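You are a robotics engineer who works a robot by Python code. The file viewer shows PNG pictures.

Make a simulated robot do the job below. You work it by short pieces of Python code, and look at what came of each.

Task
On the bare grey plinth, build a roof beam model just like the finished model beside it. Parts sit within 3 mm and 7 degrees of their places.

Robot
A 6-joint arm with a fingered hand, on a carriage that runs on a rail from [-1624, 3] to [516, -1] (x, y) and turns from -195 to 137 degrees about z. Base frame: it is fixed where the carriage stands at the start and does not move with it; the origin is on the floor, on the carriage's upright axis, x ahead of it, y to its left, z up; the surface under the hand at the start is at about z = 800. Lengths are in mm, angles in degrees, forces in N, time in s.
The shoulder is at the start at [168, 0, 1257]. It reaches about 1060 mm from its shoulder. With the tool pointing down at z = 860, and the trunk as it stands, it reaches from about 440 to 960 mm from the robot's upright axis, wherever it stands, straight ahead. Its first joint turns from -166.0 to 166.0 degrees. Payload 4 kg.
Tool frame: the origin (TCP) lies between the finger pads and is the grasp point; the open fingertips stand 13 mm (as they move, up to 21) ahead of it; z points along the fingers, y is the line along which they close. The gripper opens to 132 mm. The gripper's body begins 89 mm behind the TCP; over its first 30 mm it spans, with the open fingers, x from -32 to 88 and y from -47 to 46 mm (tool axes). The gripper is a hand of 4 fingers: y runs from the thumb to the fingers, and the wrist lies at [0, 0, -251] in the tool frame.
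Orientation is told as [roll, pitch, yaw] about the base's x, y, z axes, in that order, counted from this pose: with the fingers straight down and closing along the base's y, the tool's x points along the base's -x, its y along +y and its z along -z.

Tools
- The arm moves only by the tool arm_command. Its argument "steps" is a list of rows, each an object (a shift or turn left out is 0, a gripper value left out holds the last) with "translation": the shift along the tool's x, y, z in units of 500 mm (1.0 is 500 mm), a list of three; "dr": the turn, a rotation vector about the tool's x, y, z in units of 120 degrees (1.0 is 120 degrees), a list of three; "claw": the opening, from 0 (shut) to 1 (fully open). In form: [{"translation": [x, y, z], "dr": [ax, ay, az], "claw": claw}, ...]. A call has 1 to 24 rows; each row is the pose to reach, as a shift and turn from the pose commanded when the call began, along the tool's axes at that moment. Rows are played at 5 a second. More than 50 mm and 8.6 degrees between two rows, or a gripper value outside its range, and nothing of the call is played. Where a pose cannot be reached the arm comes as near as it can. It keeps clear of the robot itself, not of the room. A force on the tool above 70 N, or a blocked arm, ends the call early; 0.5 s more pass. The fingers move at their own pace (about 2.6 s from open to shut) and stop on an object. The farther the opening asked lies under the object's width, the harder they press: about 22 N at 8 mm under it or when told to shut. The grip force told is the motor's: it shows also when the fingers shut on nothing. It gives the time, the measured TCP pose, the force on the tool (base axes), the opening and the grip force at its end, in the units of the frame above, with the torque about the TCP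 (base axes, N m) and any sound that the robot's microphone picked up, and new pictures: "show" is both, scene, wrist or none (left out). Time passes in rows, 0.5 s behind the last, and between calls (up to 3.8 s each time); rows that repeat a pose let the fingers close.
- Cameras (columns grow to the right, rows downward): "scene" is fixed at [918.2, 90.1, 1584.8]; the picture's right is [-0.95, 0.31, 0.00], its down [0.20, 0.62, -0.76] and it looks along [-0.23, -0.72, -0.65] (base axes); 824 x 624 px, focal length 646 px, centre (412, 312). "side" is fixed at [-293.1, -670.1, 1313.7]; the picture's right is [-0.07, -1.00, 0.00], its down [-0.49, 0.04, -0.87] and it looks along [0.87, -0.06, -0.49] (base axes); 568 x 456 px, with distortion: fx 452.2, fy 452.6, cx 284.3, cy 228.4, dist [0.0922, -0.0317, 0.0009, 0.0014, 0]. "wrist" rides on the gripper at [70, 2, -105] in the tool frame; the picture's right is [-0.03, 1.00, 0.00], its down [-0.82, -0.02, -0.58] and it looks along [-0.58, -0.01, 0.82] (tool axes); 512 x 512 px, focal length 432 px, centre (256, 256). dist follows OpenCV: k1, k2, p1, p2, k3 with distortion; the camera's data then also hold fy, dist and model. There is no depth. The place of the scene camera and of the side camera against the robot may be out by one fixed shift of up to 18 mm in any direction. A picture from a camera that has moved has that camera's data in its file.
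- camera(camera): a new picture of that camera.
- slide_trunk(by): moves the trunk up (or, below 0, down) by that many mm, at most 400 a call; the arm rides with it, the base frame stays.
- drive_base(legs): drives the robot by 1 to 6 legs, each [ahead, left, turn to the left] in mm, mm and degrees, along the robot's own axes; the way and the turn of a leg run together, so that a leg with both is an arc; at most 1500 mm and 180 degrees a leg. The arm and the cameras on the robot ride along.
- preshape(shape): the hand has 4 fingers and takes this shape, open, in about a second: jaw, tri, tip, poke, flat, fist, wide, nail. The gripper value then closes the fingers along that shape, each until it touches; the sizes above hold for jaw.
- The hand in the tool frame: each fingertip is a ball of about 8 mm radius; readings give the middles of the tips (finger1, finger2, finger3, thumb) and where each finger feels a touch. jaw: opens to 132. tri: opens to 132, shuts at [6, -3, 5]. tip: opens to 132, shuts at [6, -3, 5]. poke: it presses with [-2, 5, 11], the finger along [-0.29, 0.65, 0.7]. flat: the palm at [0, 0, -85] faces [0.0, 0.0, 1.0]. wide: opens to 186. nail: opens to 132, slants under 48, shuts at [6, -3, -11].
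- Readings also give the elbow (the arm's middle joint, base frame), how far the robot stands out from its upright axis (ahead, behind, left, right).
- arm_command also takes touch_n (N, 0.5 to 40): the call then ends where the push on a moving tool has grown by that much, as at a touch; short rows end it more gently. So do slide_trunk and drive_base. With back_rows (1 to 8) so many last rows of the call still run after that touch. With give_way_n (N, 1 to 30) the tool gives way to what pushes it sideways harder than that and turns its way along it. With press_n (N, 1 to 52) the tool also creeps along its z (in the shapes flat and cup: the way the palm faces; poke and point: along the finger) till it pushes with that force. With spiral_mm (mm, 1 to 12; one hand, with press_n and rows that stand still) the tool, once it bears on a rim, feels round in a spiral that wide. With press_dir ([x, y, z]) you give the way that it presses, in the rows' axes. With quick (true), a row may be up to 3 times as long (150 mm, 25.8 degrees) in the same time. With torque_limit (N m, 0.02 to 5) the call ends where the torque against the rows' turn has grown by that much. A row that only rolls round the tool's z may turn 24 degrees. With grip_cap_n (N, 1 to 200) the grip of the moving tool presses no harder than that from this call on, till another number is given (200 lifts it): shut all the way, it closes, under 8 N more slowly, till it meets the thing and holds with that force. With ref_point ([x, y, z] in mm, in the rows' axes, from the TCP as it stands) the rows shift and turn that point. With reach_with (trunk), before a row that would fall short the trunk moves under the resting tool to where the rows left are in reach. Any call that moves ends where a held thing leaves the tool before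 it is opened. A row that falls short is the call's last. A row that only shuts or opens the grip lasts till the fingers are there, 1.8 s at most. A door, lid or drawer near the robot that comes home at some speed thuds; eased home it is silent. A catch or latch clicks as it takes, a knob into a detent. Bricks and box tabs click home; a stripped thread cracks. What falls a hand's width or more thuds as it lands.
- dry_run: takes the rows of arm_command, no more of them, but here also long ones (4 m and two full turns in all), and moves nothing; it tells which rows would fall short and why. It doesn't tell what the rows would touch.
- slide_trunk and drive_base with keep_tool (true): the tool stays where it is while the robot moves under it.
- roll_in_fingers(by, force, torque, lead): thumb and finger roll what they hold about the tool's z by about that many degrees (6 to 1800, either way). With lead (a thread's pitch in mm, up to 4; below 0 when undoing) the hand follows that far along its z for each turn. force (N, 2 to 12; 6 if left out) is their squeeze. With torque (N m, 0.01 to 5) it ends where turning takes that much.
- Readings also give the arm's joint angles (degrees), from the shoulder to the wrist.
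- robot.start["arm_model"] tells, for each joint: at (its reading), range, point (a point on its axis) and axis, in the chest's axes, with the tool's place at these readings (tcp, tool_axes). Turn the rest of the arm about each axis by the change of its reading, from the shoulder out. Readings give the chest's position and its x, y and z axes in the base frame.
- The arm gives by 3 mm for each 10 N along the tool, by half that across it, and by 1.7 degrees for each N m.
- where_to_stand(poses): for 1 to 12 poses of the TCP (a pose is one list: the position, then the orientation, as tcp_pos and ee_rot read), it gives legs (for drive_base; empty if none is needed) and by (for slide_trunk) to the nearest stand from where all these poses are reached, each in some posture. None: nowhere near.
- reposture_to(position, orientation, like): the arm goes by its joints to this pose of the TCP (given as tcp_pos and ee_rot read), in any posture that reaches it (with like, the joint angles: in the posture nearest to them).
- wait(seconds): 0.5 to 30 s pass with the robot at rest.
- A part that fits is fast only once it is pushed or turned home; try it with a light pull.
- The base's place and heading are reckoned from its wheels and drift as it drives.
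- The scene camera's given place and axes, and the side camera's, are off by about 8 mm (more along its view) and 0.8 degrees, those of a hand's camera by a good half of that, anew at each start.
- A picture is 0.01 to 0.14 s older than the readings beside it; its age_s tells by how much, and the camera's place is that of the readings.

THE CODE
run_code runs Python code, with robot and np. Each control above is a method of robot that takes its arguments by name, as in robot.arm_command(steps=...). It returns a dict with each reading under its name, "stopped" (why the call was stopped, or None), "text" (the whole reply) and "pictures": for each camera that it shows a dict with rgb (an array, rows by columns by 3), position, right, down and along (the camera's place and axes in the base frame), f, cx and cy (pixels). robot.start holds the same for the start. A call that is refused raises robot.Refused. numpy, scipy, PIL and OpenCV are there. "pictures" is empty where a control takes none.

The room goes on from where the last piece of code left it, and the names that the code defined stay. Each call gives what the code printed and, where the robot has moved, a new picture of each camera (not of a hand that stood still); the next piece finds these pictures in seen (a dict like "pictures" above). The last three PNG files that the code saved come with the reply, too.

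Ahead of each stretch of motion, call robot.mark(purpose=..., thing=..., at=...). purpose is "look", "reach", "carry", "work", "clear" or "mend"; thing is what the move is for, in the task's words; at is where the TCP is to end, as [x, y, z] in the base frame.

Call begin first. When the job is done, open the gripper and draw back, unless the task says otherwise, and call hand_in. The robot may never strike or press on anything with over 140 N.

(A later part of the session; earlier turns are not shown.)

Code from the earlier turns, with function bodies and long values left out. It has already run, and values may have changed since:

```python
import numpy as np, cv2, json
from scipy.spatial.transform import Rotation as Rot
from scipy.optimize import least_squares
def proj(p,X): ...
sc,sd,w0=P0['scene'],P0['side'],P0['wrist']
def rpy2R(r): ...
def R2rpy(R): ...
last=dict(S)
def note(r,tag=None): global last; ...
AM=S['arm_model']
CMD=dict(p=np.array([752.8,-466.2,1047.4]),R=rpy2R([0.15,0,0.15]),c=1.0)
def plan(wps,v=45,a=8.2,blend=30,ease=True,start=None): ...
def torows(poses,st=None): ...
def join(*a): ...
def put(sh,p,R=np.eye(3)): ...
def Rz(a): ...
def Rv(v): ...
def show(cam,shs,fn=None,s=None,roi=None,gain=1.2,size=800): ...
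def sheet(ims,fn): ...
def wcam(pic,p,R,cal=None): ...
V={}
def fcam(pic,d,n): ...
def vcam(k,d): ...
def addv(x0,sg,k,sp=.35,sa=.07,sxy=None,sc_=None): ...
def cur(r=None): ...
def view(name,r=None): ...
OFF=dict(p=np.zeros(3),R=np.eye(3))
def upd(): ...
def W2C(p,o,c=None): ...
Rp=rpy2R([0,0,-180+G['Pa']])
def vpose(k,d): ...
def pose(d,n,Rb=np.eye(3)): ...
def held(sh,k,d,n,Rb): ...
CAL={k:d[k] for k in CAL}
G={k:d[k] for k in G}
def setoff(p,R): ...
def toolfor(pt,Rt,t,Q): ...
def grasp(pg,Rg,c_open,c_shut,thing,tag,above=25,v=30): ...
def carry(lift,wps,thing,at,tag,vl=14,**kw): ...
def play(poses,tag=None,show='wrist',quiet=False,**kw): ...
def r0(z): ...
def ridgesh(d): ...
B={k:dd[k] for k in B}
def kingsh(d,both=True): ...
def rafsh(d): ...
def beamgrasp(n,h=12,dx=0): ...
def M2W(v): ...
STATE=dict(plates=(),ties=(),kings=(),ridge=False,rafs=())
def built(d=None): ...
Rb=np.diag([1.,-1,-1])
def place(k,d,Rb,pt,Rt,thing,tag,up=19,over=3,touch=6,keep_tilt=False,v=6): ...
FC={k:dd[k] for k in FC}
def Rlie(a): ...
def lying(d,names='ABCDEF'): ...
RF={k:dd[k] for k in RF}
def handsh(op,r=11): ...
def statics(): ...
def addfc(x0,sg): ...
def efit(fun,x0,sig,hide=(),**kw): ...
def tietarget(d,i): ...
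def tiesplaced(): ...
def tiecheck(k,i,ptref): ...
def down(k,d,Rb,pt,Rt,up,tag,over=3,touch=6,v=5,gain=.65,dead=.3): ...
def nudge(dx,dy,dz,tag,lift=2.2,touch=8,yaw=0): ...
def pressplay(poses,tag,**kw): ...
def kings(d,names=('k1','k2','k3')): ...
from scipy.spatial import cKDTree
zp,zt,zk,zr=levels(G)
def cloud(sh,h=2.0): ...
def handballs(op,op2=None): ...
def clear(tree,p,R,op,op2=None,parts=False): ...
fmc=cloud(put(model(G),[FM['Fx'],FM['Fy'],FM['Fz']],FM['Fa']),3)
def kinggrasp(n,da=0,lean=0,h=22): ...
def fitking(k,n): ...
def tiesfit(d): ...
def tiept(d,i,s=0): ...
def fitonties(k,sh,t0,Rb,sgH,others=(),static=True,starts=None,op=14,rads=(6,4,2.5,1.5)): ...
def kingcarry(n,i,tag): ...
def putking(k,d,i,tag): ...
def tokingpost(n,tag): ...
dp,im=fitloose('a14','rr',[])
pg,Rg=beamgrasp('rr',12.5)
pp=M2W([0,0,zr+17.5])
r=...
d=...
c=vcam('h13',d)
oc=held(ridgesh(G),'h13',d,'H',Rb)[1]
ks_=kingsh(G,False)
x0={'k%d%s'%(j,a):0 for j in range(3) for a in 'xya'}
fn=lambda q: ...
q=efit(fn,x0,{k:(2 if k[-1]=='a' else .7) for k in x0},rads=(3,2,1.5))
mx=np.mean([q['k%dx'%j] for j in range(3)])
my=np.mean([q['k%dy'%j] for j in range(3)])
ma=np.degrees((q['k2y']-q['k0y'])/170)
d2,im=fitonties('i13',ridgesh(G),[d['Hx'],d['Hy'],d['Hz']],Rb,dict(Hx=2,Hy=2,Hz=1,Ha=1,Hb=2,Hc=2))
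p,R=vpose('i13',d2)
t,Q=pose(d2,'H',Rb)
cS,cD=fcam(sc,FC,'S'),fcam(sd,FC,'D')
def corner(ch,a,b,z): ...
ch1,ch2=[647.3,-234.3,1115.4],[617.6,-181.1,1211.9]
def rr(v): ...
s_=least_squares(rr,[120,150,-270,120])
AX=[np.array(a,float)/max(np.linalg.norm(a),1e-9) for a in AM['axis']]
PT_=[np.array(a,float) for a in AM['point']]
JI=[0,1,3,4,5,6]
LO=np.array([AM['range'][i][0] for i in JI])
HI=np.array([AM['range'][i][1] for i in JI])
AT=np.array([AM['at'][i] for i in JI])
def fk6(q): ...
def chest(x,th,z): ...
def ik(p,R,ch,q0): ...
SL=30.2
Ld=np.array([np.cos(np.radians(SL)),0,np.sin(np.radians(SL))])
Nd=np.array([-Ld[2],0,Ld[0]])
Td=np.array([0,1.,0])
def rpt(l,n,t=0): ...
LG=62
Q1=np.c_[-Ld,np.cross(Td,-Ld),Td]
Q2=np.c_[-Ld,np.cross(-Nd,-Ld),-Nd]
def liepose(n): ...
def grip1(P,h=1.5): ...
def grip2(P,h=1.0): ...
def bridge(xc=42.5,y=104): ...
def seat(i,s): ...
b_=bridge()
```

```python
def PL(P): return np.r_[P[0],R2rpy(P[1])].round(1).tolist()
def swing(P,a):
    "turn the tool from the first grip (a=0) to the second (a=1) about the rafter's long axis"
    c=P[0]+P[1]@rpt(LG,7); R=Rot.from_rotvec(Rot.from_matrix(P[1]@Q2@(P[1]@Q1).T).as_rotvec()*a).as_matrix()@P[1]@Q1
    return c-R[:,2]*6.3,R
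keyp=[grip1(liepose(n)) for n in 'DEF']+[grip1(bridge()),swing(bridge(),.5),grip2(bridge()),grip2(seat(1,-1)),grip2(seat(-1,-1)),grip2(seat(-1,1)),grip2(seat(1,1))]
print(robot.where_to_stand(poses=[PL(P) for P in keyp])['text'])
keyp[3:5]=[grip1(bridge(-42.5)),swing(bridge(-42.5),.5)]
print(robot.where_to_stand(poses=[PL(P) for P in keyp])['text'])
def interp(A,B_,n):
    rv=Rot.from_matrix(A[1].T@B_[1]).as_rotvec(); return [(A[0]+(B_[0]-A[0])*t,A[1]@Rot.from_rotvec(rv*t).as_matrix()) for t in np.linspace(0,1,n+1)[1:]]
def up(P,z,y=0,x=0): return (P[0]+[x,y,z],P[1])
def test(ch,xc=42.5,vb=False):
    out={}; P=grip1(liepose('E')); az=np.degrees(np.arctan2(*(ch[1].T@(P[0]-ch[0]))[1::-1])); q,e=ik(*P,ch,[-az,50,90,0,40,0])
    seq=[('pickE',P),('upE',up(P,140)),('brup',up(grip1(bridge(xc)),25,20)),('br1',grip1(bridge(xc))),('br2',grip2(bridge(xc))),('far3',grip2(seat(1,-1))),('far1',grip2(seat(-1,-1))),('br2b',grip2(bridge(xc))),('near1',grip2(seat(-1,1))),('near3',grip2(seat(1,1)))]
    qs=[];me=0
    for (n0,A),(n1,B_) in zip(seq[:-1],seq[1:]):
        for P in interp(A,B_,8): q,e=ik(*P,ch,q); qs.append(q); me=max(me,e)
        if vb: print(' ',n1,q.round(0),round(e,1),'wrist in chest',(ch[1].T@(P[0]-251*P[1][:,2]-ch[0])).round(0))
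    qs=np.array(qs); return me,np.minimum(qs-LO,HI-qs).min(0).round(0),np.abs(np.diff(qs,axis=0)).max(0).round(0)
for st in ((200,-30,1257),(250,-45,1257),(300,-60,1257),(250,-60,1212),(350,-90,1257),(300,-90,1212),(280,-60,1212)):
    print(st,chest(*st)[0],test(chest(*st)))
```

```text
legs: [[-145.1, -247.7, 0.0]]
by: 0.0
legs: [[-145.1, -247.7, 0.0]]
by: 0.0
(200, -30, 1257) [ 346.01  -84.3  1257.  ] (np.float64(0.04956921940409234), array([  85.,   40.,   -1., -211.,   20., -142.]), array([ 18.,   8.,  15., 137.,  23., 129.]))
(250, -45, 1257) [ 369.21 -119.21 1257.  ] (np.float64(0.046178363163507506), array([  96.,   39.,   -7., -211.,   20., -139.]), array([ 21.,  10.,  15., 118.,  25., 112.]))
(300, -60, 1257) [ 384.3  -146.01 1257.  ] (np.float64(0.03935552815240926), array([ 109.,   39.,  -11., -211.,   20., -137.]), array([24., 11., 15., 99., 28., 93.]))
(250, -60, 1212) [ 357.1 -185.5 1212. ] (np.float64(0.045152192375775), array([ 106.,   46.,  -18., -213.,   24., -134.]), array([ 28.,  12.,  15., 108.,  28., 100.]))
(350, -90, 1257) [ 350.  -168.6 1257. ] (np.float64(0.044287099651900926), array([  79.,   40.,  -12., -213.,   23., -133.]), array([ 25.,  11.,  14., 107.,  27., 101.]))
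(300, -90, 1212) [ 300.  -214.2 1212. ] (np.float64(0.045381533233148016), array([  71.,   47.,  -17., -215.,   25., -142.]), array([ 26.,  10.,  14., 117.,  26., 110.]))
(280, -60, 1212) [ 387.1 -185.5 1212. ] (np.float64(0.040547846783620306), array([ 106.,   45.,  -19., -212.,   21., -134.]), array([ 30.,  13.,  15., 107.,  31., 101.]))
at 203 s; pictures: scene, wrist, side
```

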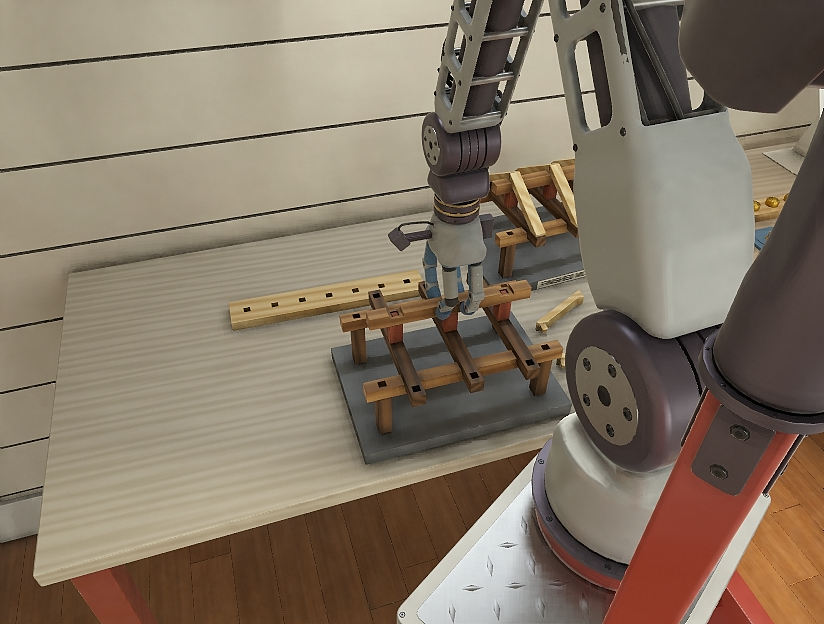

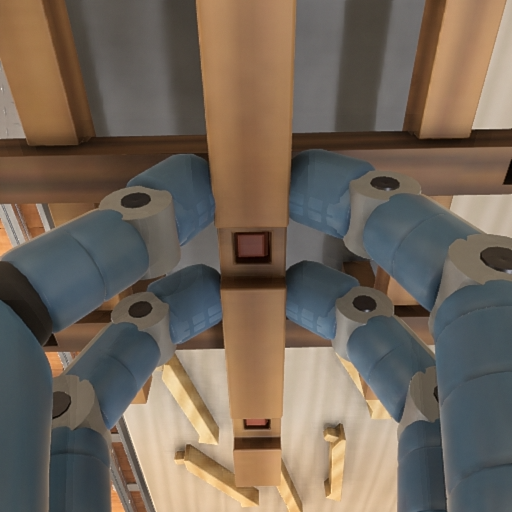

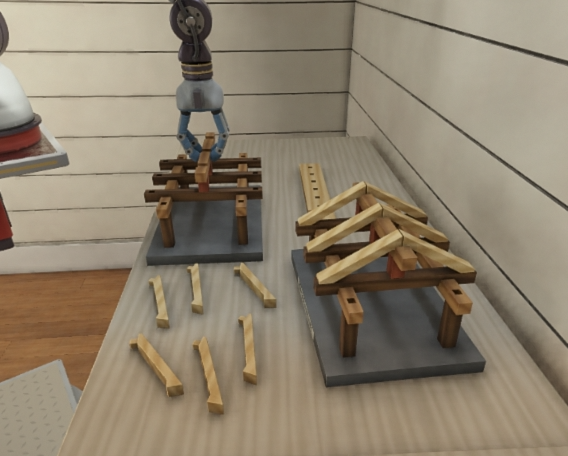

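```python
print(chest(514,-60,1212)[0])
for st in ((226,-60,1212),(180,-60,1212),(200,-60,1257)):
    print(st,chest(*st)[0],test(chest(*st),vb=True))
```

```text
[ 621.1 -185.5 1212. ]
  upE [ 52.  34. 123.   0.  23. -36.] 0.0 wrist in chest [ 281. -355.   -5.]
  brup [ -58.   68.  126.  269.   90. -169.] 0.0 wrist in chest [ 186.  302. -252.]
  br1 [ -55.   72.  124.  266.   91. -168.] 0.0 wrist in chest [ 204.  292. -277.]
  br2 [ -22.   37.  121.  355.   24. -303.] 0.0 wrist in chest [432. 172. -21.]
  far3 [  -4.   58.   74.  378.   74. -243.] 0.0 wrist in chest [685.  54. -28.]
  far1 [   9.   49.   94.  372.   66. -256.] 0.0 wrist in chest [598. -92. -28.]
  br2b [ -22.   37.  121.  355.   24. -303.] 0.0 wrist in chest [432. 172. -21.]
  near1 [ -16.   30.  146.  231.   28. -275.] 0.0 wrist in chest [300.  85. -28.]
  near3 [ -31.   37.  123.  278.   27. -311.] 0.0 wrist in chest [387. 231. -28.]
(226, -60, 1212) [ 333.1 -185.5 1212. ] (np.float64(0.04375003188352115), array([ 106.,   46.,  -17., -214.,   24., -139.]), array([ 26.,  11.,  14., 108.,  26.,  99.]))
  upE [ 46.  33. 126.   0.  21. -30.] 0.0 wrist in chest [ 304. -316.   -5.]
  brup [ -59.   67.  120.  269.   90. -176.] 0.0 wrist in chest [ 209.  341. -252.]
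  br1 [ -56.   71.  117.  266.   90. -175.] 0.0 wrist in chest [ 227.  331. -277.]
  br2 [ -25.   40.  114.  356.   28. -301.] 0.0 wrist in chest [455. 211. -21.]
  far3 [  -8.   61.   66.  379.   78. -240.] 0.0 wrist in chest [708.  94. -28.]
  far1 [   5.   51.   90.  374.   68. -253.] 0.0 wrist in chest [621. -52. -28.]
  br2b [ -25.   40.  114.  356.   28. -301.] 0.0 wrist in chest [455. 211. -21.]
  near1 [ -21.   32.  141.  244.   26. -284.] 0.0 wrist in chest [323. 125. -28.]
  near3 [ -34.   40.  116.  288.   29. -320.] 0.0 wrist in chest [410. 271. -28.]
(180, -60, 1212) [ 287.1 -185.5 1212. ] (np.float64(0.044333732503383454), array([ 105.,   47.,  -13., -215.,   25., -148.]), array([ 22.,   9.,  14., 105.,  24.,  94.]))
  upE [ 44.  41. 119.   0.  20. -29.] 0.0 wrist in chest [ 340. -333.  -50.]
  brup [ -53.   74.  114.  264.   91. -175.] 0.0 wrist in chest [ 245.  324. -297.]
  br1 [ -50.   77.  111.  261.   91. -175.] 0.0 wrist in chest [ 262.  314. -322.]
  br2 [ -22.   47.  109.  356.   27. -304.] 0.0 wrist in chest [491. 194. -66.]
  far3 [  -6.   70.   53.  378.   82. -240.] 0.0 wrist in chest [743.  76. -73.]
  far1 [   6.   59.   80.  373.   69. -253.] 0.0 wrist in chest [656. -70. -73.]
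  br2b [ -22.   47.  109.  356.   27. -304.] 0.0 wrist in chest [491. 194. -66.]
  near1 [ -17.   40.  135.  234.   27. -278.] 0.0 wrist in chest [358. 108. -73.]
  near3 [ -30.   47.  112.  282.   27. -316.] 0.0 wrist in chest [445. 254. -73.]
(200, -60, 1257) [ 284.3  -146.01 1257.  ] (np.float64(0.0488100440401161), array([ 111.,   41.,   -6., -214.,   24., -144.]), array([ 19.,   8.,  14., 114.,  23., 106.]))
at 203 s; pictures: none, as the robot has not moved
```

```python
def solve(P,ch,seed):
    az=np.degrees(np.arctan2(*(ch[1].T@(P[0]-251*P[1][:,2]-ch[0]))[1::-1])); return ik(*P,ch,[-az]+list(seed))
def margins(st,vb=False,xc=42.5):
    ch=chest(*st); out={}
    for n in 'ADF': out['pick'+n]=solve(grip1(liepose(n)),ch,[40,120,0,25,-30])
    out['br1']=solve(grip1(bridge(xc)),ch,[65,110,-92,90,175]); out['br1u']=solve(up(grip1(bridge(xc)),25),ch,[65,110,-92,90,175]); out['br2']=solve(grip2(bridge(xc)),ch,[40,115,-5,25,57])
    out['far3']=solve(grip2(seat(1,-1)),ch,[58,74,18,74,117]); out['far1']=solve(grip2(seat(-1,-1)),ch,[49,94,12,66,104])
    out['near1']=solve(grip2(seat(-1,1)),ch,[30,135,-110,28,85]); out['near3']=solve(grip2(seat(1,1)),ch,[37,123,-80,27,50])
    m={k:(min(np.minimum(q-LO,HI-q).min(),q[2]-30) if e<1 else -99) for k,(q,e) in out.items()}
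    if vb:
        for k,(q,e) in out.items(): print('  ',k,q.round(0),round(e,1))
    k=min(m,key=m.get); return round(m[k],1),k
res=[]
for z in(1110,1160,1212):
    for th in(-30,-45,-60):
        for sx in(120,160,200,240):
            x=sx-chest(0,th,z)[0][0]; res.append((margins((x,th,z)),(round(x),th,z),chest(x,th,z)[0].round(0)))
res.sort(key=lambda a:-a[0][0])
for r_ in res[:10]: print(r_)
margins(res[0][1],True)
```

```text
((np.float64(5.2), 'br1'), (8, -45, 1110), array([ 200., -192., 1110.]))
((np.float64(3.9), 'pickD'), (35, -60, 1160), array([ 160., -216., 1160.]))
((np.float64(2.4), 'br1'), (23, -45, 1160), array([ 200., -177., 1160.]))
((np.float64(2.2), 'br1'), (75, -60, 1160), array([ 200., -216., 1160.]))
((np.float64(0.5), 'br1'), (4, -30, 1110), array([ 240., -136., 1110.]))
((np.float64(0.1), 'br1'), (93, -60, 1212), array([ 200., -186., 1212.]))
((np.float64(-0.3), 'br1'), (48, -45, 1110), array([ 240., -192., 1110.]))
((np.float64(-0.7), 'pickD'), (24, -60, 1110), array([ 160., -236., 1110.]))
((np.float64(-1.0), 'pickD'), (64, -60, 1110), array([ 200., -236., 1110.]))
((np.float64(-2.0), 'pickA'), (104, -60, 1110), array([ 240., -236., 1110.]))
   pickA [ 22.  34. 140.   0.   5.   8.] 0.0
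   pickD [ 46.  34. 141.  -0.   5. -37.] 0.0
   pickF [ 44.  40. 120.   0.  20.  -1.] 0.0
   br1 [-42.  58. 111. -92.  90. 167.] 0.0
   br1u [-42.  55. 113. -92.  90. 165.] 0.0
   br2 [-16.  36. 100.  -2.  47.  63.] 0.0
   far3 [  2.  63.  46.  20.  94. 131.] 0.0
   far1 [ 13.  46.  81.  16.  80. 116.] 0.0
   near1 [-15.  21. 129. -64.  29.  27.] 0.0
   near3 [-23.  36. 101. -45.  41.  13.] 0.0
at 203 s; pictures: none, as the robot has not moved
```

```python
print(margins((-3,-46.4,1110),True),chest(-3,-46.4,1110)[0])
robot.mark(purpose='clear',thing='ridge beam',at=(cur()[0]+[0,0,34]).round(1).tolist())
p0=CMD['p']+[0.1,.6,.3]; R_=CMD['R']
r=play([(p0,R_,CMD['c']),(p0,R_,.24)]+[(p0+[0,0,z],R_,.24) for z in(12,26,34)],'o13')
robot.mark(purpose='reach',thing='rafter',at=[255,-531,910])
r=note(robot.drive_base(legs=[[-258.3,-447.4,0],[0,0,13.6]]),'d5'); print(r['stopped'],r['robot x, y, heading'],r['tcp_pos'],r['ee_rot'])
r=note(robot.slide_trunk(by=-100),'t3'); print(r['text'])
```

```text
pickA [ 18.  34. 140.   0.   6.  11.] 0.0
   pickD [ 42.  34. 142.  -0.   4. -34.] 0.0
   pickF [ 40.  40. 121.   0.  19.   1.] 0.0
   br1 [-44.  59. 109. -91.  90. 165.] 0.0
   br1u [-44.  56. 110. -91.  90. 163.] 0.0
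   br2 [-18.  37.  98.  -2.  48.  64.] 0.0
   far3 [ -1.  65.  42.  21.  95. 133.] 0.0
   far1 [ 10.  47.  79.  17.  80. 118.] 0.0
   near1 [-18.  22. 127. -62.  30.  26.] 0.0
   near3 [-25.  37.  98. -44.  43.  13.] 0.0
(np.float64(5.0), 'pickD') [ 184.71 -197.11 1110.  ]
t 205.6 at [ 639.3 -577.4 1010.9] [  0.3  -0.  179.8] off [ 0.3 -1.1  1.4] F [0.3, 0.1, -0.3] T [0.04, 0.0, -0.02] open 31.4 grip 0.1 q [27.0, 22.8, 0.0, 132.3, -0.2, 24.6, 3.6]
None [0.2, -0.3, -46.9] [250.7, -534.6, 1011.3] [0.2, -0.2, -167.3]
clock: 211.3
tcp_pos: [249.8, -533.9, 912.8]
ee_rot: [0.3, -0.2, -167.3]
wrist_force: [0.3, -0.2, -0.2]
ft_torque: [0.0, 0.02, -0.04]
opening: 31.7
grip_force: 0.0
shape: tip
fingertips: [[17.5, 24.3, 5.0], [-17.5, 23.4, 5.6], [-18.4, -23.0, 5.0], [19.0, -24.2, 6.6]]
joint angles: [31.7, 18.8, 0.0, 141.0, -0.1, 19.9, -1.1]
elbow: [214.5, -369.3, 1501.0]
trunk travel left (down, up): [-427.0, 202.0]
robot x, y, heading: [0.2, -0.4, -46.9]
stands out: [631.0, 1364.0, 635.0, 1438.0]
chest position: [183.4, -199.2, 1113.6]
chest axes: [[0.6839, -0.7296, 0.0], [0.7296, 0.6839, 0.0], [0.0, 0.0, 1.0]]
at 211 s; pictures: scene, wrist, side
```

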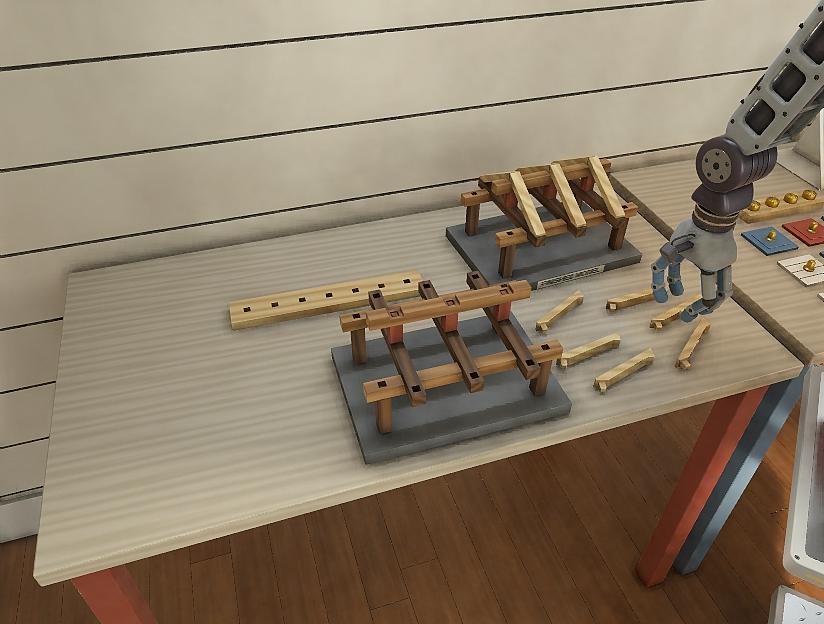

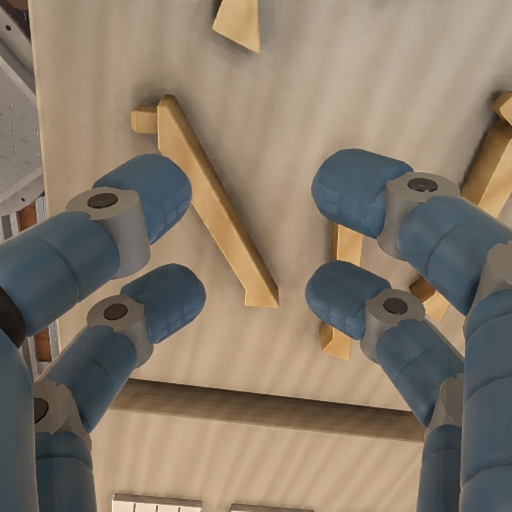

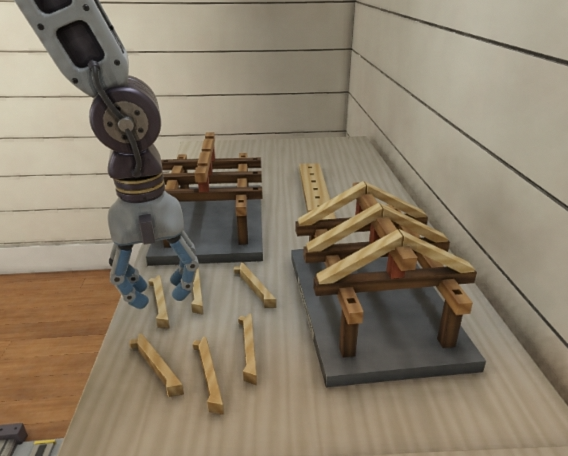

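```python
last=dict(last); last['pictures']={'wrist':seen['wrist']}
view('r0'); x0={**G,**RF,**CAL}; sg={}; addv(x0,sg,'r0',sp=.7,sxy=4,sa=.1,sc_=.5)
dd=efit(lambda d:[(vcam('r0',d),lying(d))],x0,sg,rads=(12,8,5,3,2,1.5)); p,R=vpose('r0',dd); print(p-V['r0'][1],[round(dd['_r0'+a],2) for a in 'abc'])
_=show(vcam('r0',dd),lying(dd),'a.png',roi=(0,0,512,400),s=1.6)
btc=cloud(built(),2.5)
for n in 'ABCDEF':
    tr=cKDTree(np.vstack([fmc,btc,cloud(lying({**G,**RF},[m for m in 'ABCDEF' if m!=n]))])); p_,R_=grip1(liepose(n))
    print(n,p_,R2rpy(R_)[2].round(1),np.min([clear(tr,p_+[0,0,z],R_,26) for z in range(0,130,10)],0))
tr=cKDTree(btc)
for a,op in((0,14),(0,40),(.25,40),(.5,40),(.75,40),(1,40),(1,19)): print('swing',a,op,clear(tr,*swing(bridge(),a),op))
rc=cKDTree(cloud(put(rafsh(G),*bridge()),1.5))
for a,op in((0,40),(.25,40),(.4,40),(.5,40),(.6,40),(.75,40),(1,40)): print('swing/rafter',a,op,clear(rc,*swing(bridge(),a),op))
```

```text
n,med: [(336, 0.3)]
[0.38 0.41 0.36] [np.float64(0.02), np.float64(0.02), np.float64(-0.01)]
A [ 337.41 -510.82  816.5 ] -164.9 [  7.    6.5  79.8 125.1  64.7]
B [ 369.42 -568.3   816.5 ] -171.0 [12.6 12.1 81.2 98.6 52.3]
C [ 369.64 -678.11  816.5 ] -153.6 [27.2 15.8 24.8 54.5 36.9]
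D [ 192.46 -533.94  816.5 ] -144.7 [ 10.3   9.8  80.4 138.   92.4]
E [ 165.82 -606.61  816.5 ] -165.9 [  4.6   4.1  79.1 129.2  95.8]
F [ 212.49 -661.42  816.5 ] -177.2 [12.1 11.6 50.6 74.3 78.2]
swing 0 14 [4.0, 3.8, 75.1, 127.9, 79.4]
swing 0 40 [4.8, 6.8, 75.1, 127.9, 79.4]
swing 0.25 40 [5.5, 12.7, 79.5, 132.4, 85.8]
swing 0.5 40 [7.7, 21.2, 85.2, 138.3, 92.9]
swing 0.75 40 [11.4, 25.5, 91.5, 144.5, 99.7]
swing 1 40 [9.7, 20.2, 68.5, 122.5, 97.0]
swing 1 19 [9.7, 20.2, 68.5, 122.5, 97.0]
swing/rafter 0 40 [13.3, 25.2, 78.8, 128.8, 82.8]
swing/rafter 0.25 40 [10.9, 23.2, 77.0, 127.0, 81.1]
swing/rafter 0.4 40 [9.2, 23.1, 76.7, 126.7, 80.9]
swing/rafter 0.5 40 [8.6, 23.5, 76.8, 126.9, 81.1]
swing/rafter 0.6 40 [8.4, 24.3, 77.3, 127.4, 81.6]
swing/rafter 0.75 40 [8.7, 23.3, 78.7, 128.7, 83.0]
swing/rafter 1 40 [10.5, 23.3, 81.6, 131.7, 85.9]
at 211 s; pictures: a.png
```

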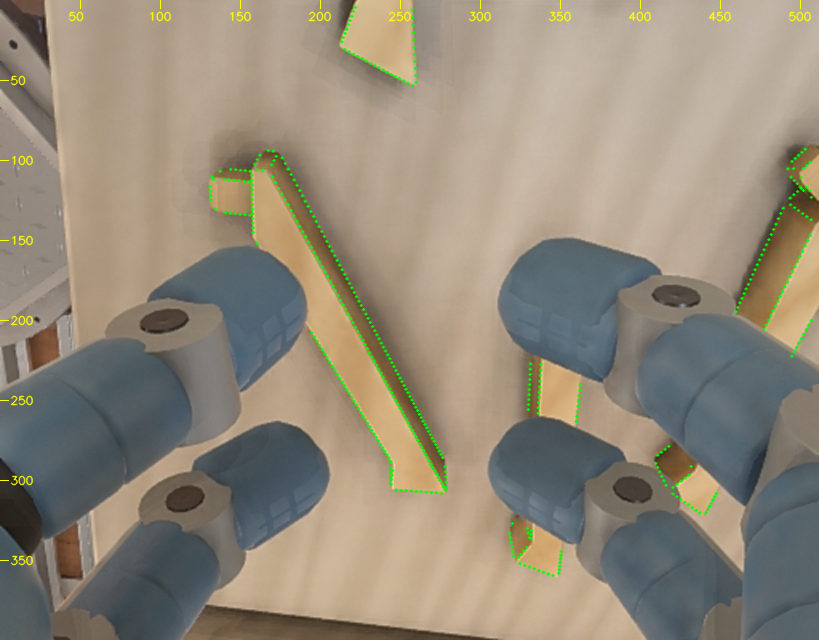

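```python
OFF.update(p=np.zeros(3),R=np.eye(3)); CMD.update(p=p.copy(),R=R.copy(),c=.24)
CH=(np.array(last['chest position']),np.array(last['chest axes']).T)
def qnow(): return np.array([last['joint angles'][i] for i in JI])
def simq(ps,q=None,vb=True):
    q=qnow() if q is None else q; Q=[q]; me=0
    for p_,R_,c_ in ps: q,e=ik(p_,R_,CH,q); Q.append(q); me=max(me,e)
    Q=np.array(Q)
    if vb: print('rows',len(ps),'err',round(me,1),'margin',np.minimum(Q-LO,HI-Q).min(0).round(0),'max step',np.abs(np.diff(Q,axis=0)).max(0).round(0),'min|j6|',np.abs(Q[:,4]).min().round(0),'end',q.round(0))
    return Q
def simclear(ps,tree,op,part=None):
    out=np.min([clear(tree,p_,R_,op if np.isscalar(op) else c_*132) for p_,R_,c_ in ps],0); s=''
    if part is not None: s=' part %.1f'%min(tree.query(part@R_.T+p_)[0].min() for p_,R_,c_ in ps)
    print('clear',out,s)
def flippath(pg,Rg):
    pb,Rb1=grip1(bridge()); Rv_=grip2(bridge())[1]; Rv_=rpy2R([0,0,-180+G['Pa']])
    mid=lambda a: Rv_@Rot.from_rotvec(Rot.from_matrix(Rv_.T@Rb1).as_rotvec()*a).as_matrix()
    w1=pg+[15,0,75]; w2=np.array([max(400,pg[0]+50),-505 if pg[1]>-600 else -560,965.])
    return [(w1,Rg),(w2,mid(.05)),([560,-470,990],mid(.42)),(pb+[-25,6,40],mid(.9)),(pb+[0,4,18],Rb1)]
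def inhand(Qt,pt): return -Qt.T@pt,Qt.T
T1,RB1=inhand(Q1,rpt(LG,7,-6.5)); T2,RB2=inhand(Q2,rpt(LG,13))
raf1=cloud(put(rafsh(G),T1,RB1),3); raf2=cloud(put(rafsh(G),T2,RB2),3)
for n in 'DAC':
    pg,Rg=grip1(liepose(n)); q0=solve((pg,Rg),CH,[40,120,0,25,-30])[0]
    ps=plan(flippath(pg,Rg),start=dict(p=pg,R=Rg,c=0),blend=70); simq(ps,q0); simclear(ps,cKDTree(np.vstack([btc,fmc])),14,raf1)
pg,Rg=grip1(liepose('D'))
robot.mark(purpose='reach',thing='rafter',at=pg.round(1).tolist())
ps=plan([W2C(pg+[3,0,50],Rg,.2),W2C(pg+[0,0,25],Rg,.2),W2C(pg,Rg,.2)],v=28,blend=20); simq(ps)
r=play(ps+[(ps[-1][0],ps[-1][1],0.)],'g14'); view('g14'); print(cur()[0]-pg)
```

```text
rows 18 err 0.0 margin [119.  61.   4.  73.  25.   8.] max step [10.  7.  5. 20.  8. 27.] min|j6| 3.0 end [-45.  57. 109. -91.  90. 164.]
clear [  4.1   3.8  79.1 133.9  87.5]  part 18.6
rows 16 err 0.0 margin [119.  61.   7.  73.  25.   8.] max step [ 9.  7.  5. 20.  8. 27.] min|j6| 5.0 end [-45.  57. 109. -91.  90. 164.]
clear [  3.9   3.7  79.1 133.3  69.4]  part 18.6
rows 17 err 0.0 margin [119.  61.  14.  73.  25.   8.] max step [10.  6.  5. 20.  8. 27.] min|j6| 25.0 end [-45.  57. 109. -91.  90. 164.]
clear [ 4.   3.7 24.  71.1 43.5]  part 6.7
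rows 6 err 0.0 margin [122.  84.   4. 164.  95. 138.] max step [ 3.  4.  1.  0.  4. 11.] min|j6| 3.0 end [ 42.  34. 142.  -0.   3. -34.]
t 214.2 at [ 191.6 -534.6  815.8] [   0.     0.1 -144.8] off [-0.9 -0.7 -0.7] F [-0.2, 0.5, 0.7] T [0.01, 0.0, -0.04] open 11.4 grip 22.1 q [41.7, 34.6, 0.0, 141.9, 1.8, 3.5, -35.5]
    {'touch': [[17.8, 7.7, 4.6], [-18.0, 6.8, 4.1], [-17.7, -7.7, 5.2], [18.1, -8.1, 4.5]]}
[-0.86 -0.67 -0.72]
at 214 s; pictures: scene, wrist, side
```

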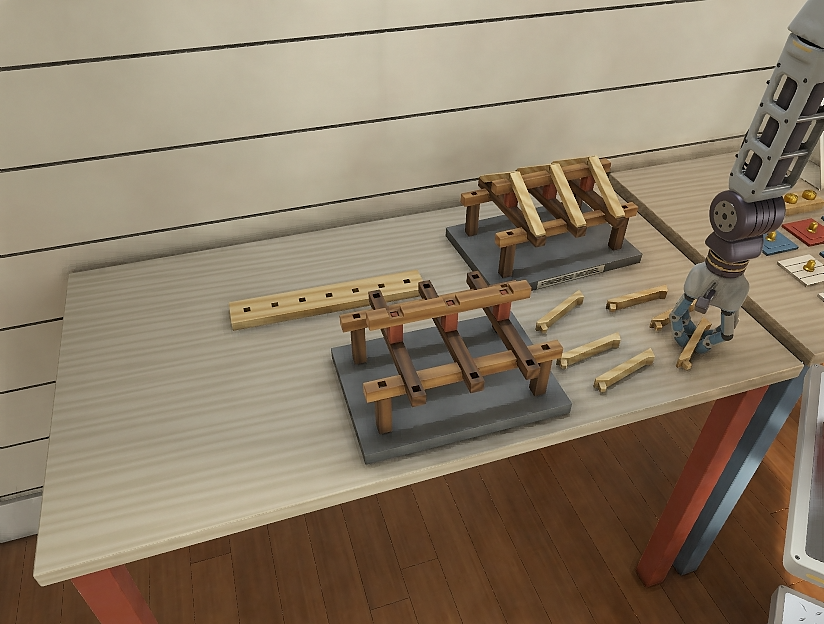

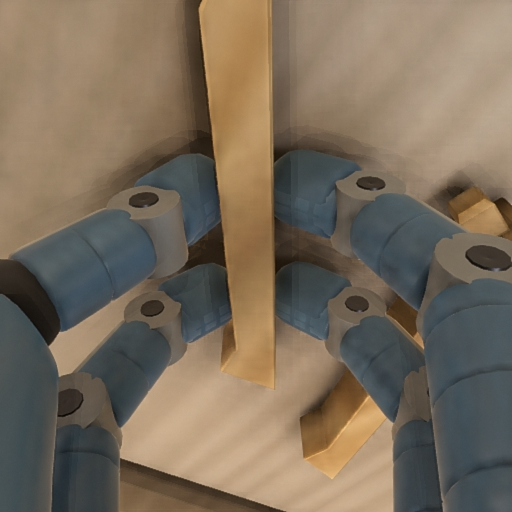

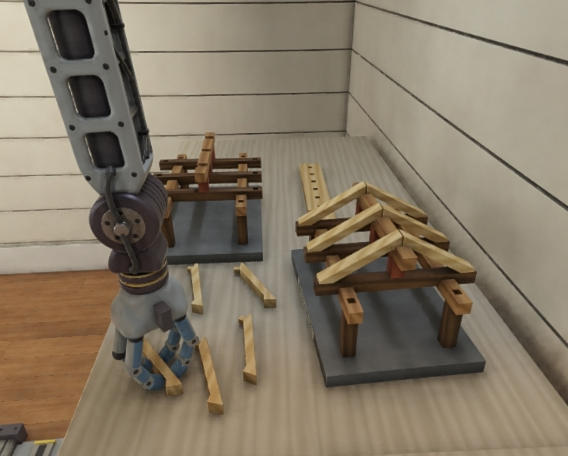

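```python
def flippath(pg,Rg):
    pb,Rb1=grip1(bridge()); Rv_=rpy2R([0,0,-180+G['Pa']])
    mid=lambda a: Rv_@Rot.from_rotvec(Rot.from_matrix(Rv_.T@Rb1).as_rotvec()*a).as_matrix()
    w1=pg+[8,5,80]; w2=np.array([max(400,pg[0]+20),-505 if pg[1]>-600 else -550,985.])
    return [(w1,Rg),(w2,mid(.05)),([560,-470,998],mid(.42)),(pb+[-15,8,50],mid(.9)),(pb+[0,6,30],Rb1)]
def flipcarry(tag,check=False):
    upd(); p,R=cur(); w=[W2C(a,b) for a,b in flippath(p,R)]
    ps=plan([(CMD['p']+[0,0,12],CMD['R'])],v=12,ease=False); ps+=plan(w,start=dict(p=ps[-1][0],R=ps[-1][1],c=CMD['c']),blend=70,a=7.5)
    simq(ps); simclear(ps[1:],cKDTree(np.vstack([btc,fmc])),14,raf1)
    t=robot.dry_run(steps=torows(ps))['text']; print(t[:200]); assert 'every row is in reach' in t
    robot.mark(purpose='carry',thing='rafter',at=grip1(bridge())[0].round(1).tolist())
    r=play(ps,tag); view(tag); print('off hover',cur()[0]-grip1(bridge())[0]-[0,6,30]); return r
r=flipcarry('h14')
sheet([show(wcam(*V['h14']),[built(),put(put(rafsh(G),T1,RB1),*V['h14'][1:])],roi=(0,0,512,512),s=1.7)],'a.png')
```

```text
rows 21 err 0.0 margin [118.  62.   4.  74.  25.   9.] max step [ 8.  7.  4. 17.  7. 23.] min|j6| 4.0 end [-46.  56. 110. -90.  90. 163.]
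clear [ 11.8  11.3  82.1 138.8  94.3]  part 30.6
every row is in reach
fingertips at the last pose, as now bent (base frame): [[703.0, -465.0, 974.0], [667.0, -464.0, 977.0], [666.0, -465.0, 953.0], [703.0, -464.0, 951.0]]
t 218.9 at [ 684.7 -461.4  962.9] [ 90.   -3.1 179.4] off [-0.2 -0.9 -2.5] F [-0.1, 0.0, 0.1] T [0.0, 0.03, -0.03] open 11.6 grip 22.0 q [-45.6, 56.0, 0.0, 109.8, -90.6, 89.9, 162.7]
    {'touch': [[17.4, 5.9, 5.3], [-17.7, 6.4, 4.2], [-18.6, -7.8, 4.6], [18.7, -6.8, 3.6]]}
off hover [ 0.65 -0.28 -1.83]
at 219 s; pictures: scene, wrist, side, a.png
```

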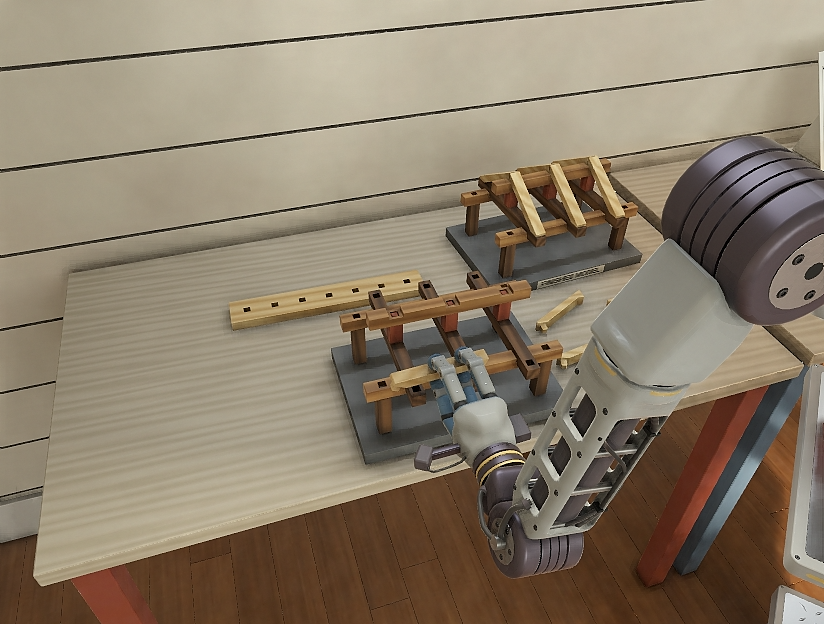

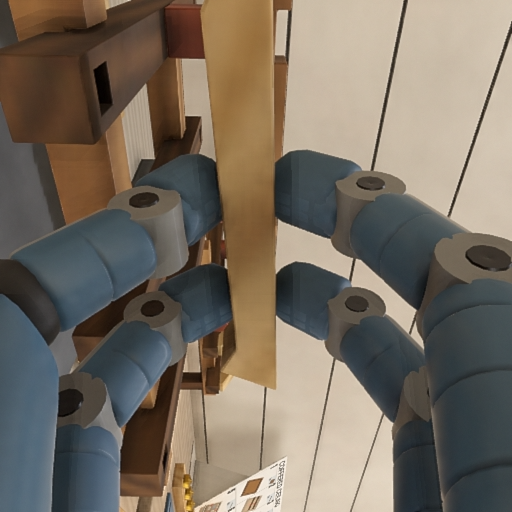

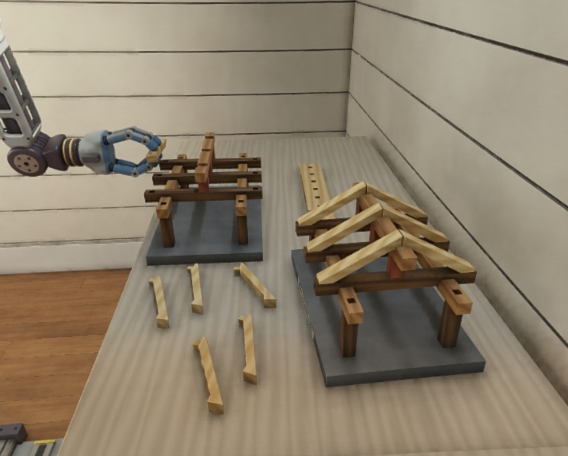

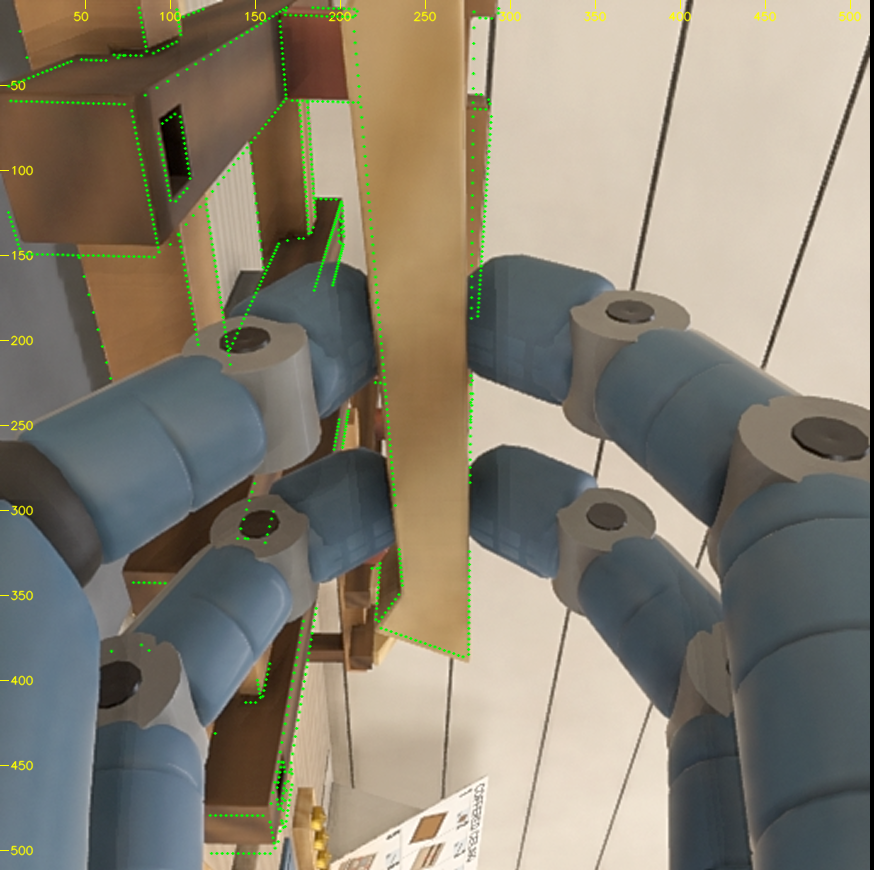

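```python
def fitraf(k,T,RB,static=True,sxy=2,op=12,rads=(9,6,4,2.5,1.5),sgH=None,others=(),pre=None,s=1.6):
    x0={**CAL,'Hx':T[0],'Hy':T[1],'Hz':T[2],'Ha':0,'Hb':0,'Hc':0,'Gx':0,'Gy':0}
    # the held pose is fitted about the grip point
    sh=put(rafsh(G),-rpt(LG,7)); c0=T+RB@rpt(LG,7); x0.update(Hx=c0[0],Hy=c0[1],Hz=c0[2])
    if pre: x0.update({k_:pre[k_] for k_ in x0 if k_[0]=='H'})
    sg=dict(Hx=1.5,Hy=1.5,Hz=1,Ha=2,Hb=1.5,Hc=1.5); sg.update(sgH or {}); addv(x0,sg,k,sp=1,sxy=sxy,sa=.15,sc_=.2)
    bs=join(built(),*others)
    if static: addfc(x0,sg); a,b=statics(); oc=put(handsh(op),*V[k][1:])[1]
    def fn(d):
        s_=join(bs,held(sh,k,d,'H',RB)); return [(vcam(k,d),s_)]+([(fcam(a,d,'S'),s_,oc),(fcam(b,d,'D'),s_,oc)] if static else [])
    d=efit(fn,x0,sg,rads=rads,step=5); print('  view corr',vpose(k,d)[0]-V[k][1],[round(float(d['_'+k+a]),2) for a in 'abc']); o=fn(d)
    t,Q=pose(d,'H',RB); return d,(t-Q@rpt(LG,7),Q),show(o[0][0],o[0][1],roi=(0,0,512,512),s=s,gain=1.3)
d,HQ,im=fitraf('h14',T1,RB1); sheet([im],'a.png')
```

```text
Hx=0.03(0.52) Hy=-0.56(0.14) Hz=5.51(0.33) Ha=0.05(0.87) Hb=-0.41(0.41) Hc=-0.80(0.12) 
  n,med: [(549, 0.31), (592, 0.16), (384, 0.24)]
  view corr [-0.54  2.37  0.51] [0.03, -0.01, 0.19]
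at 219 s; pictures: a.png
```

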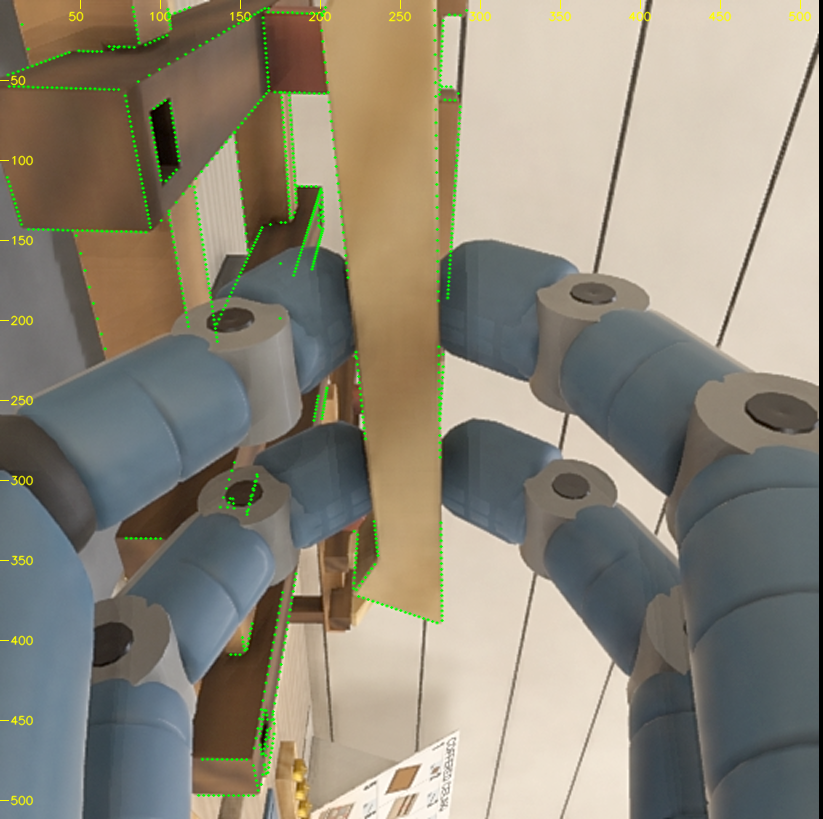

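```python
def setbridge(k,d,HQ,tag):
    setoff(*vpose(k,d)); pb,Rbr=bridge(); pT,RT=toolfor(pb,Rbr,*HQ); R=vpose(k,d)[1]
    print('target',pT,np.degrees(Rot.from_matrix(RT@R.T).as_rotvec()))
    robot.mark(purpose='carry',thing='rafter',at=pT.round(1).tolist())
    ps=plan([W2C(pT+[0,0,17],RT),W2C(pT+[0,0,-2],RT)],v=6,blend=6); simq(ps)
    r=play(ps,tag,touch_n=4); view(tag); e=CMD['p']+OFF['p']-pT; print('end err (cmd)',e); return e
e=setbridge('h14',d,HQ,'b14')
d2,HQ2,im=fitraf('b14',T1,RB1,pre=d); p,R=vpose('b14',d2); Pn=(p+R@HQ2[0],R@HQ2[1])
print('rafter vs bridge',Pn[0]+Pn[1]@rpt(LG,7)-bridge()[0]-bridge()[1]@rpt(LG,7),np.degrees(Rot.from_matrix(Pn[1]@bridge()[1].T).as_rotvec())); sheet([im],'a.png')
```

```text
target [ 683.96 -468.07  935.33] [-0.01 -0.86  0.05]
rows 7 err 0.0 margin [118.  58.  37.  72.  25.   7.] max step [0. 1. 0. 0. 0. 1.] min|j6| 90.0 end [-45.  60. 108. -92.  90. 165.]
t 220.7 at [ 684.4 -469.8  935.5] [ 90.2  -2.6 179.4] off [-0.3 -0.3  0.2] F [0.0, 0.1, 3.0] T [-0.04, 0.02, 0.0] open 11.6 grip 22.4 q [-44.6, 59.7, 0.0, 108.1, -91.6, 89.9, 165.2]
    {'touch': [[18.0, 6.7, 4.9], [-17.9, 7.0, 3.6], [-18.0, -7.3, 4.1], [18.7, -6.2, 4.1]]}
end err (cmd) [ 0.  0. -2.]
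Hx=0.37(0.33) Hy=-0.44(0.13) Hz=5.27(0.29) Ha=0.64(0.80) Hb=-0.67(0.33) Hc=-0.83(0.12) 
  n,med: [(605, 0.37), (603, 0.17), (379, 0.24)]
  view corr [-0.37  2.2  -0.49] [-0.15, 0.08, 0.24]
rafter vs bridge [ 0.44  0.72 -0.15] [ 0.27  0.4  -0.29]
at 221 s; pictures: scene, wrist, side, a.png
```

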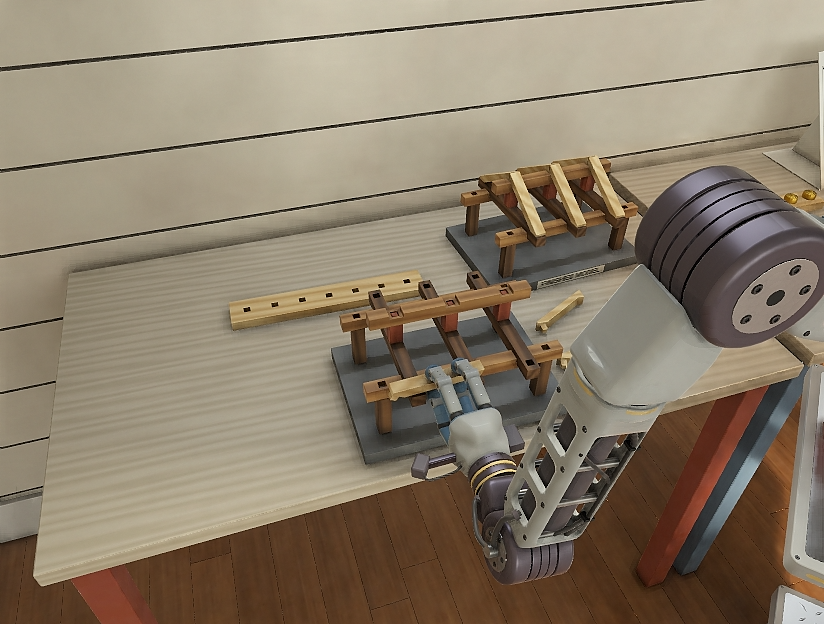

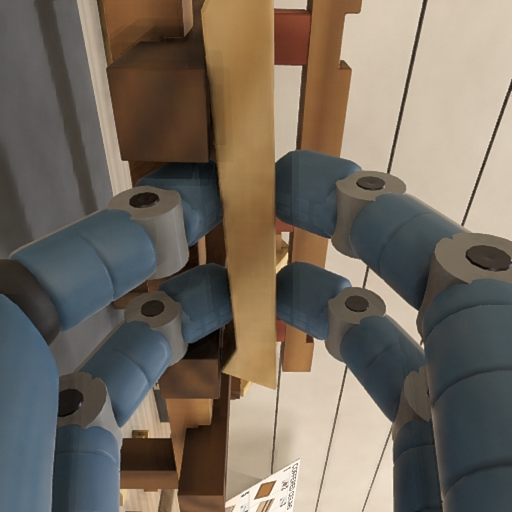

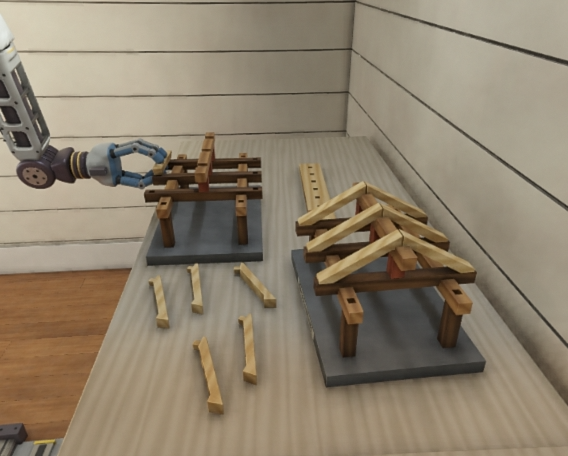

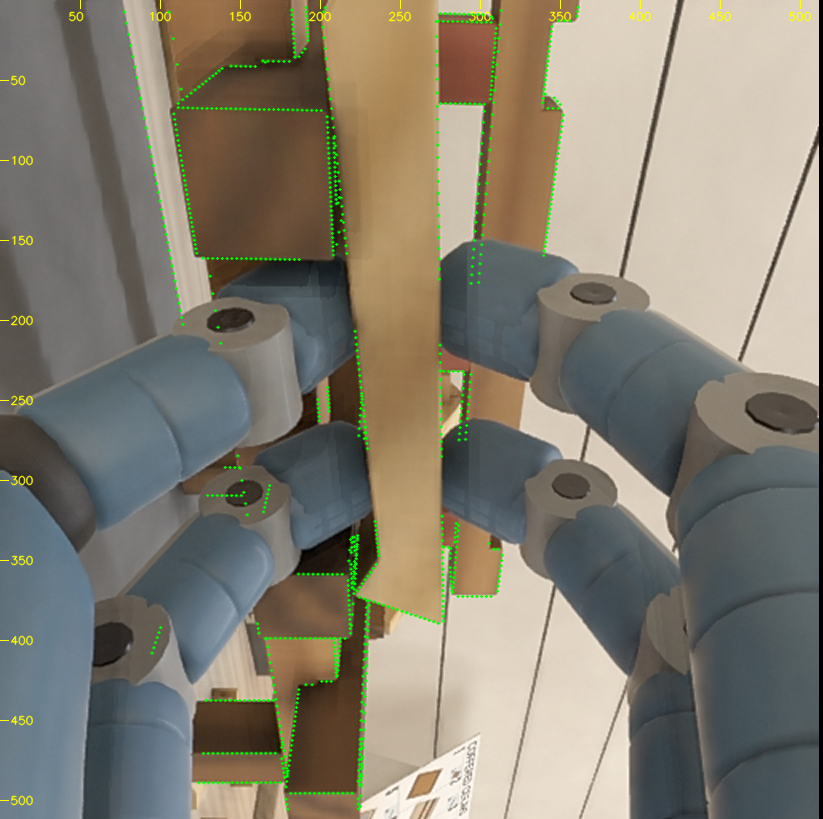

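```python
def regrip_swing(k,d2,Pn,tag,close=False):
    p,R=vpose(k,d2); setoff(p,R); OFF['p'][2]-=.8
    c=Pn[0]+Pn[1]@rpt(LG,7); Pn=(None,Rz(np.degrees(Rot.from_matrix(Pn[1]@bridge()[1].T).as_rotvec()[2]))@bridge()[1]); c[2]=(bridge()[0]+bridge()[1]@rpt(LG,7))[2]; Pn=(c-Pn[1]@rpt(LG,7),Pn[1])
    pg,Rg=grip2(Pn); robot.mark(purpose='reach',thing='rafter',at=pg.round(1).tolist())
    ps=[(CMD['p']+[0,0,1.0],CMD['R'],.3)]
    w=np.r_[.5,np.ones(10),.8,.45,.2]; A=np.cumsum(w)/w.sum()
    for a in A: ps.append(W2C(*swing(Pn,a),.3))
    ps[-1]=W2C(pg,Rg,.3)
    if close: ps+=[W2C(pg,Rg,.03)]
    simq(ps); r=play(ps,tag); view(tag); return Pn
Pn=regrip_swing('b14',d2,Pn,'s14')
def fitrest(k,P,sxy=2,base=None):
    x0={**CAL,'Ax':0,'Ay':0,'Az':0,'Aa':0,'Ab':0,'Ac':0}; sg=dict(Ax=2,Ay=2,Az=.3,Aa=1,Ab=.5,Ac=2); addv(x0,sg,k,sp=1,sxy=sxy,sa=.15,sc_=.2); bs=built() if base is None else base; sh=put(rafsh(G),-rpt(LG,7)); c0=P[0]+P[1]@rpt(LG,7)
    fn=lambda d:[(vcam(k,d),join(bs,put(sh,c0+pose(d,'A')[0],pose(d,'A')[1]@P[1])))]
    d=efit(fn,x0,sg,rads=(9,6,4,2.5,1.5)); print('  view corr',vpose(k,d)[0]-V[k][1]); t,Q=pose(d,'A'); R=Q@P[1]
    return d,(c0+t-R@rpt(LG,7),R),show(vcam(k,d),fn(d)[0][1],roi=(0,0,512,512),s=1.6,gain=1.3)
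d3,Pm,im=fitrest('s14',Pn); sheet([im],'a.png'); print('tool - grip2',vpose('s14',d3)[0]-grip2(Pm)[0])
```

```text
rows 15 err 0.0 margin [119.  58.  36.  72.  25.   7.] max step [ 3.  4.  3. 13.  7. 13.] min|j6| 41.0 end [-19.  37.  97.  -1.  48.  64.]
t 225.2 at [ 685.3 -474.4  941.6] [ -0.   -2.7 178.6] off [-0.1  0.3 -0.3] F [0.6, 0.1, 0.6] T [0.01, 0.02, -0.04] open 41.3 grip 0.0 q [-18.6, 37.1, 0.0, 97.4, -1.6, 47.9, 64.2]
Ax=0.19(0.74) Ay=-0.67(0.17) Az=0.03(0.29) Aa=0.06(0.96) Ab=-0.03(0.46) Ac=0.81(0.19)
  n,med: [(616, 0.24)]
  view corr [-0.42  0.28  0.04]
tool - grip2 [-0.   -0.63  0.79]
at 225 s; pictures: scene, wrist, side, a.png
```

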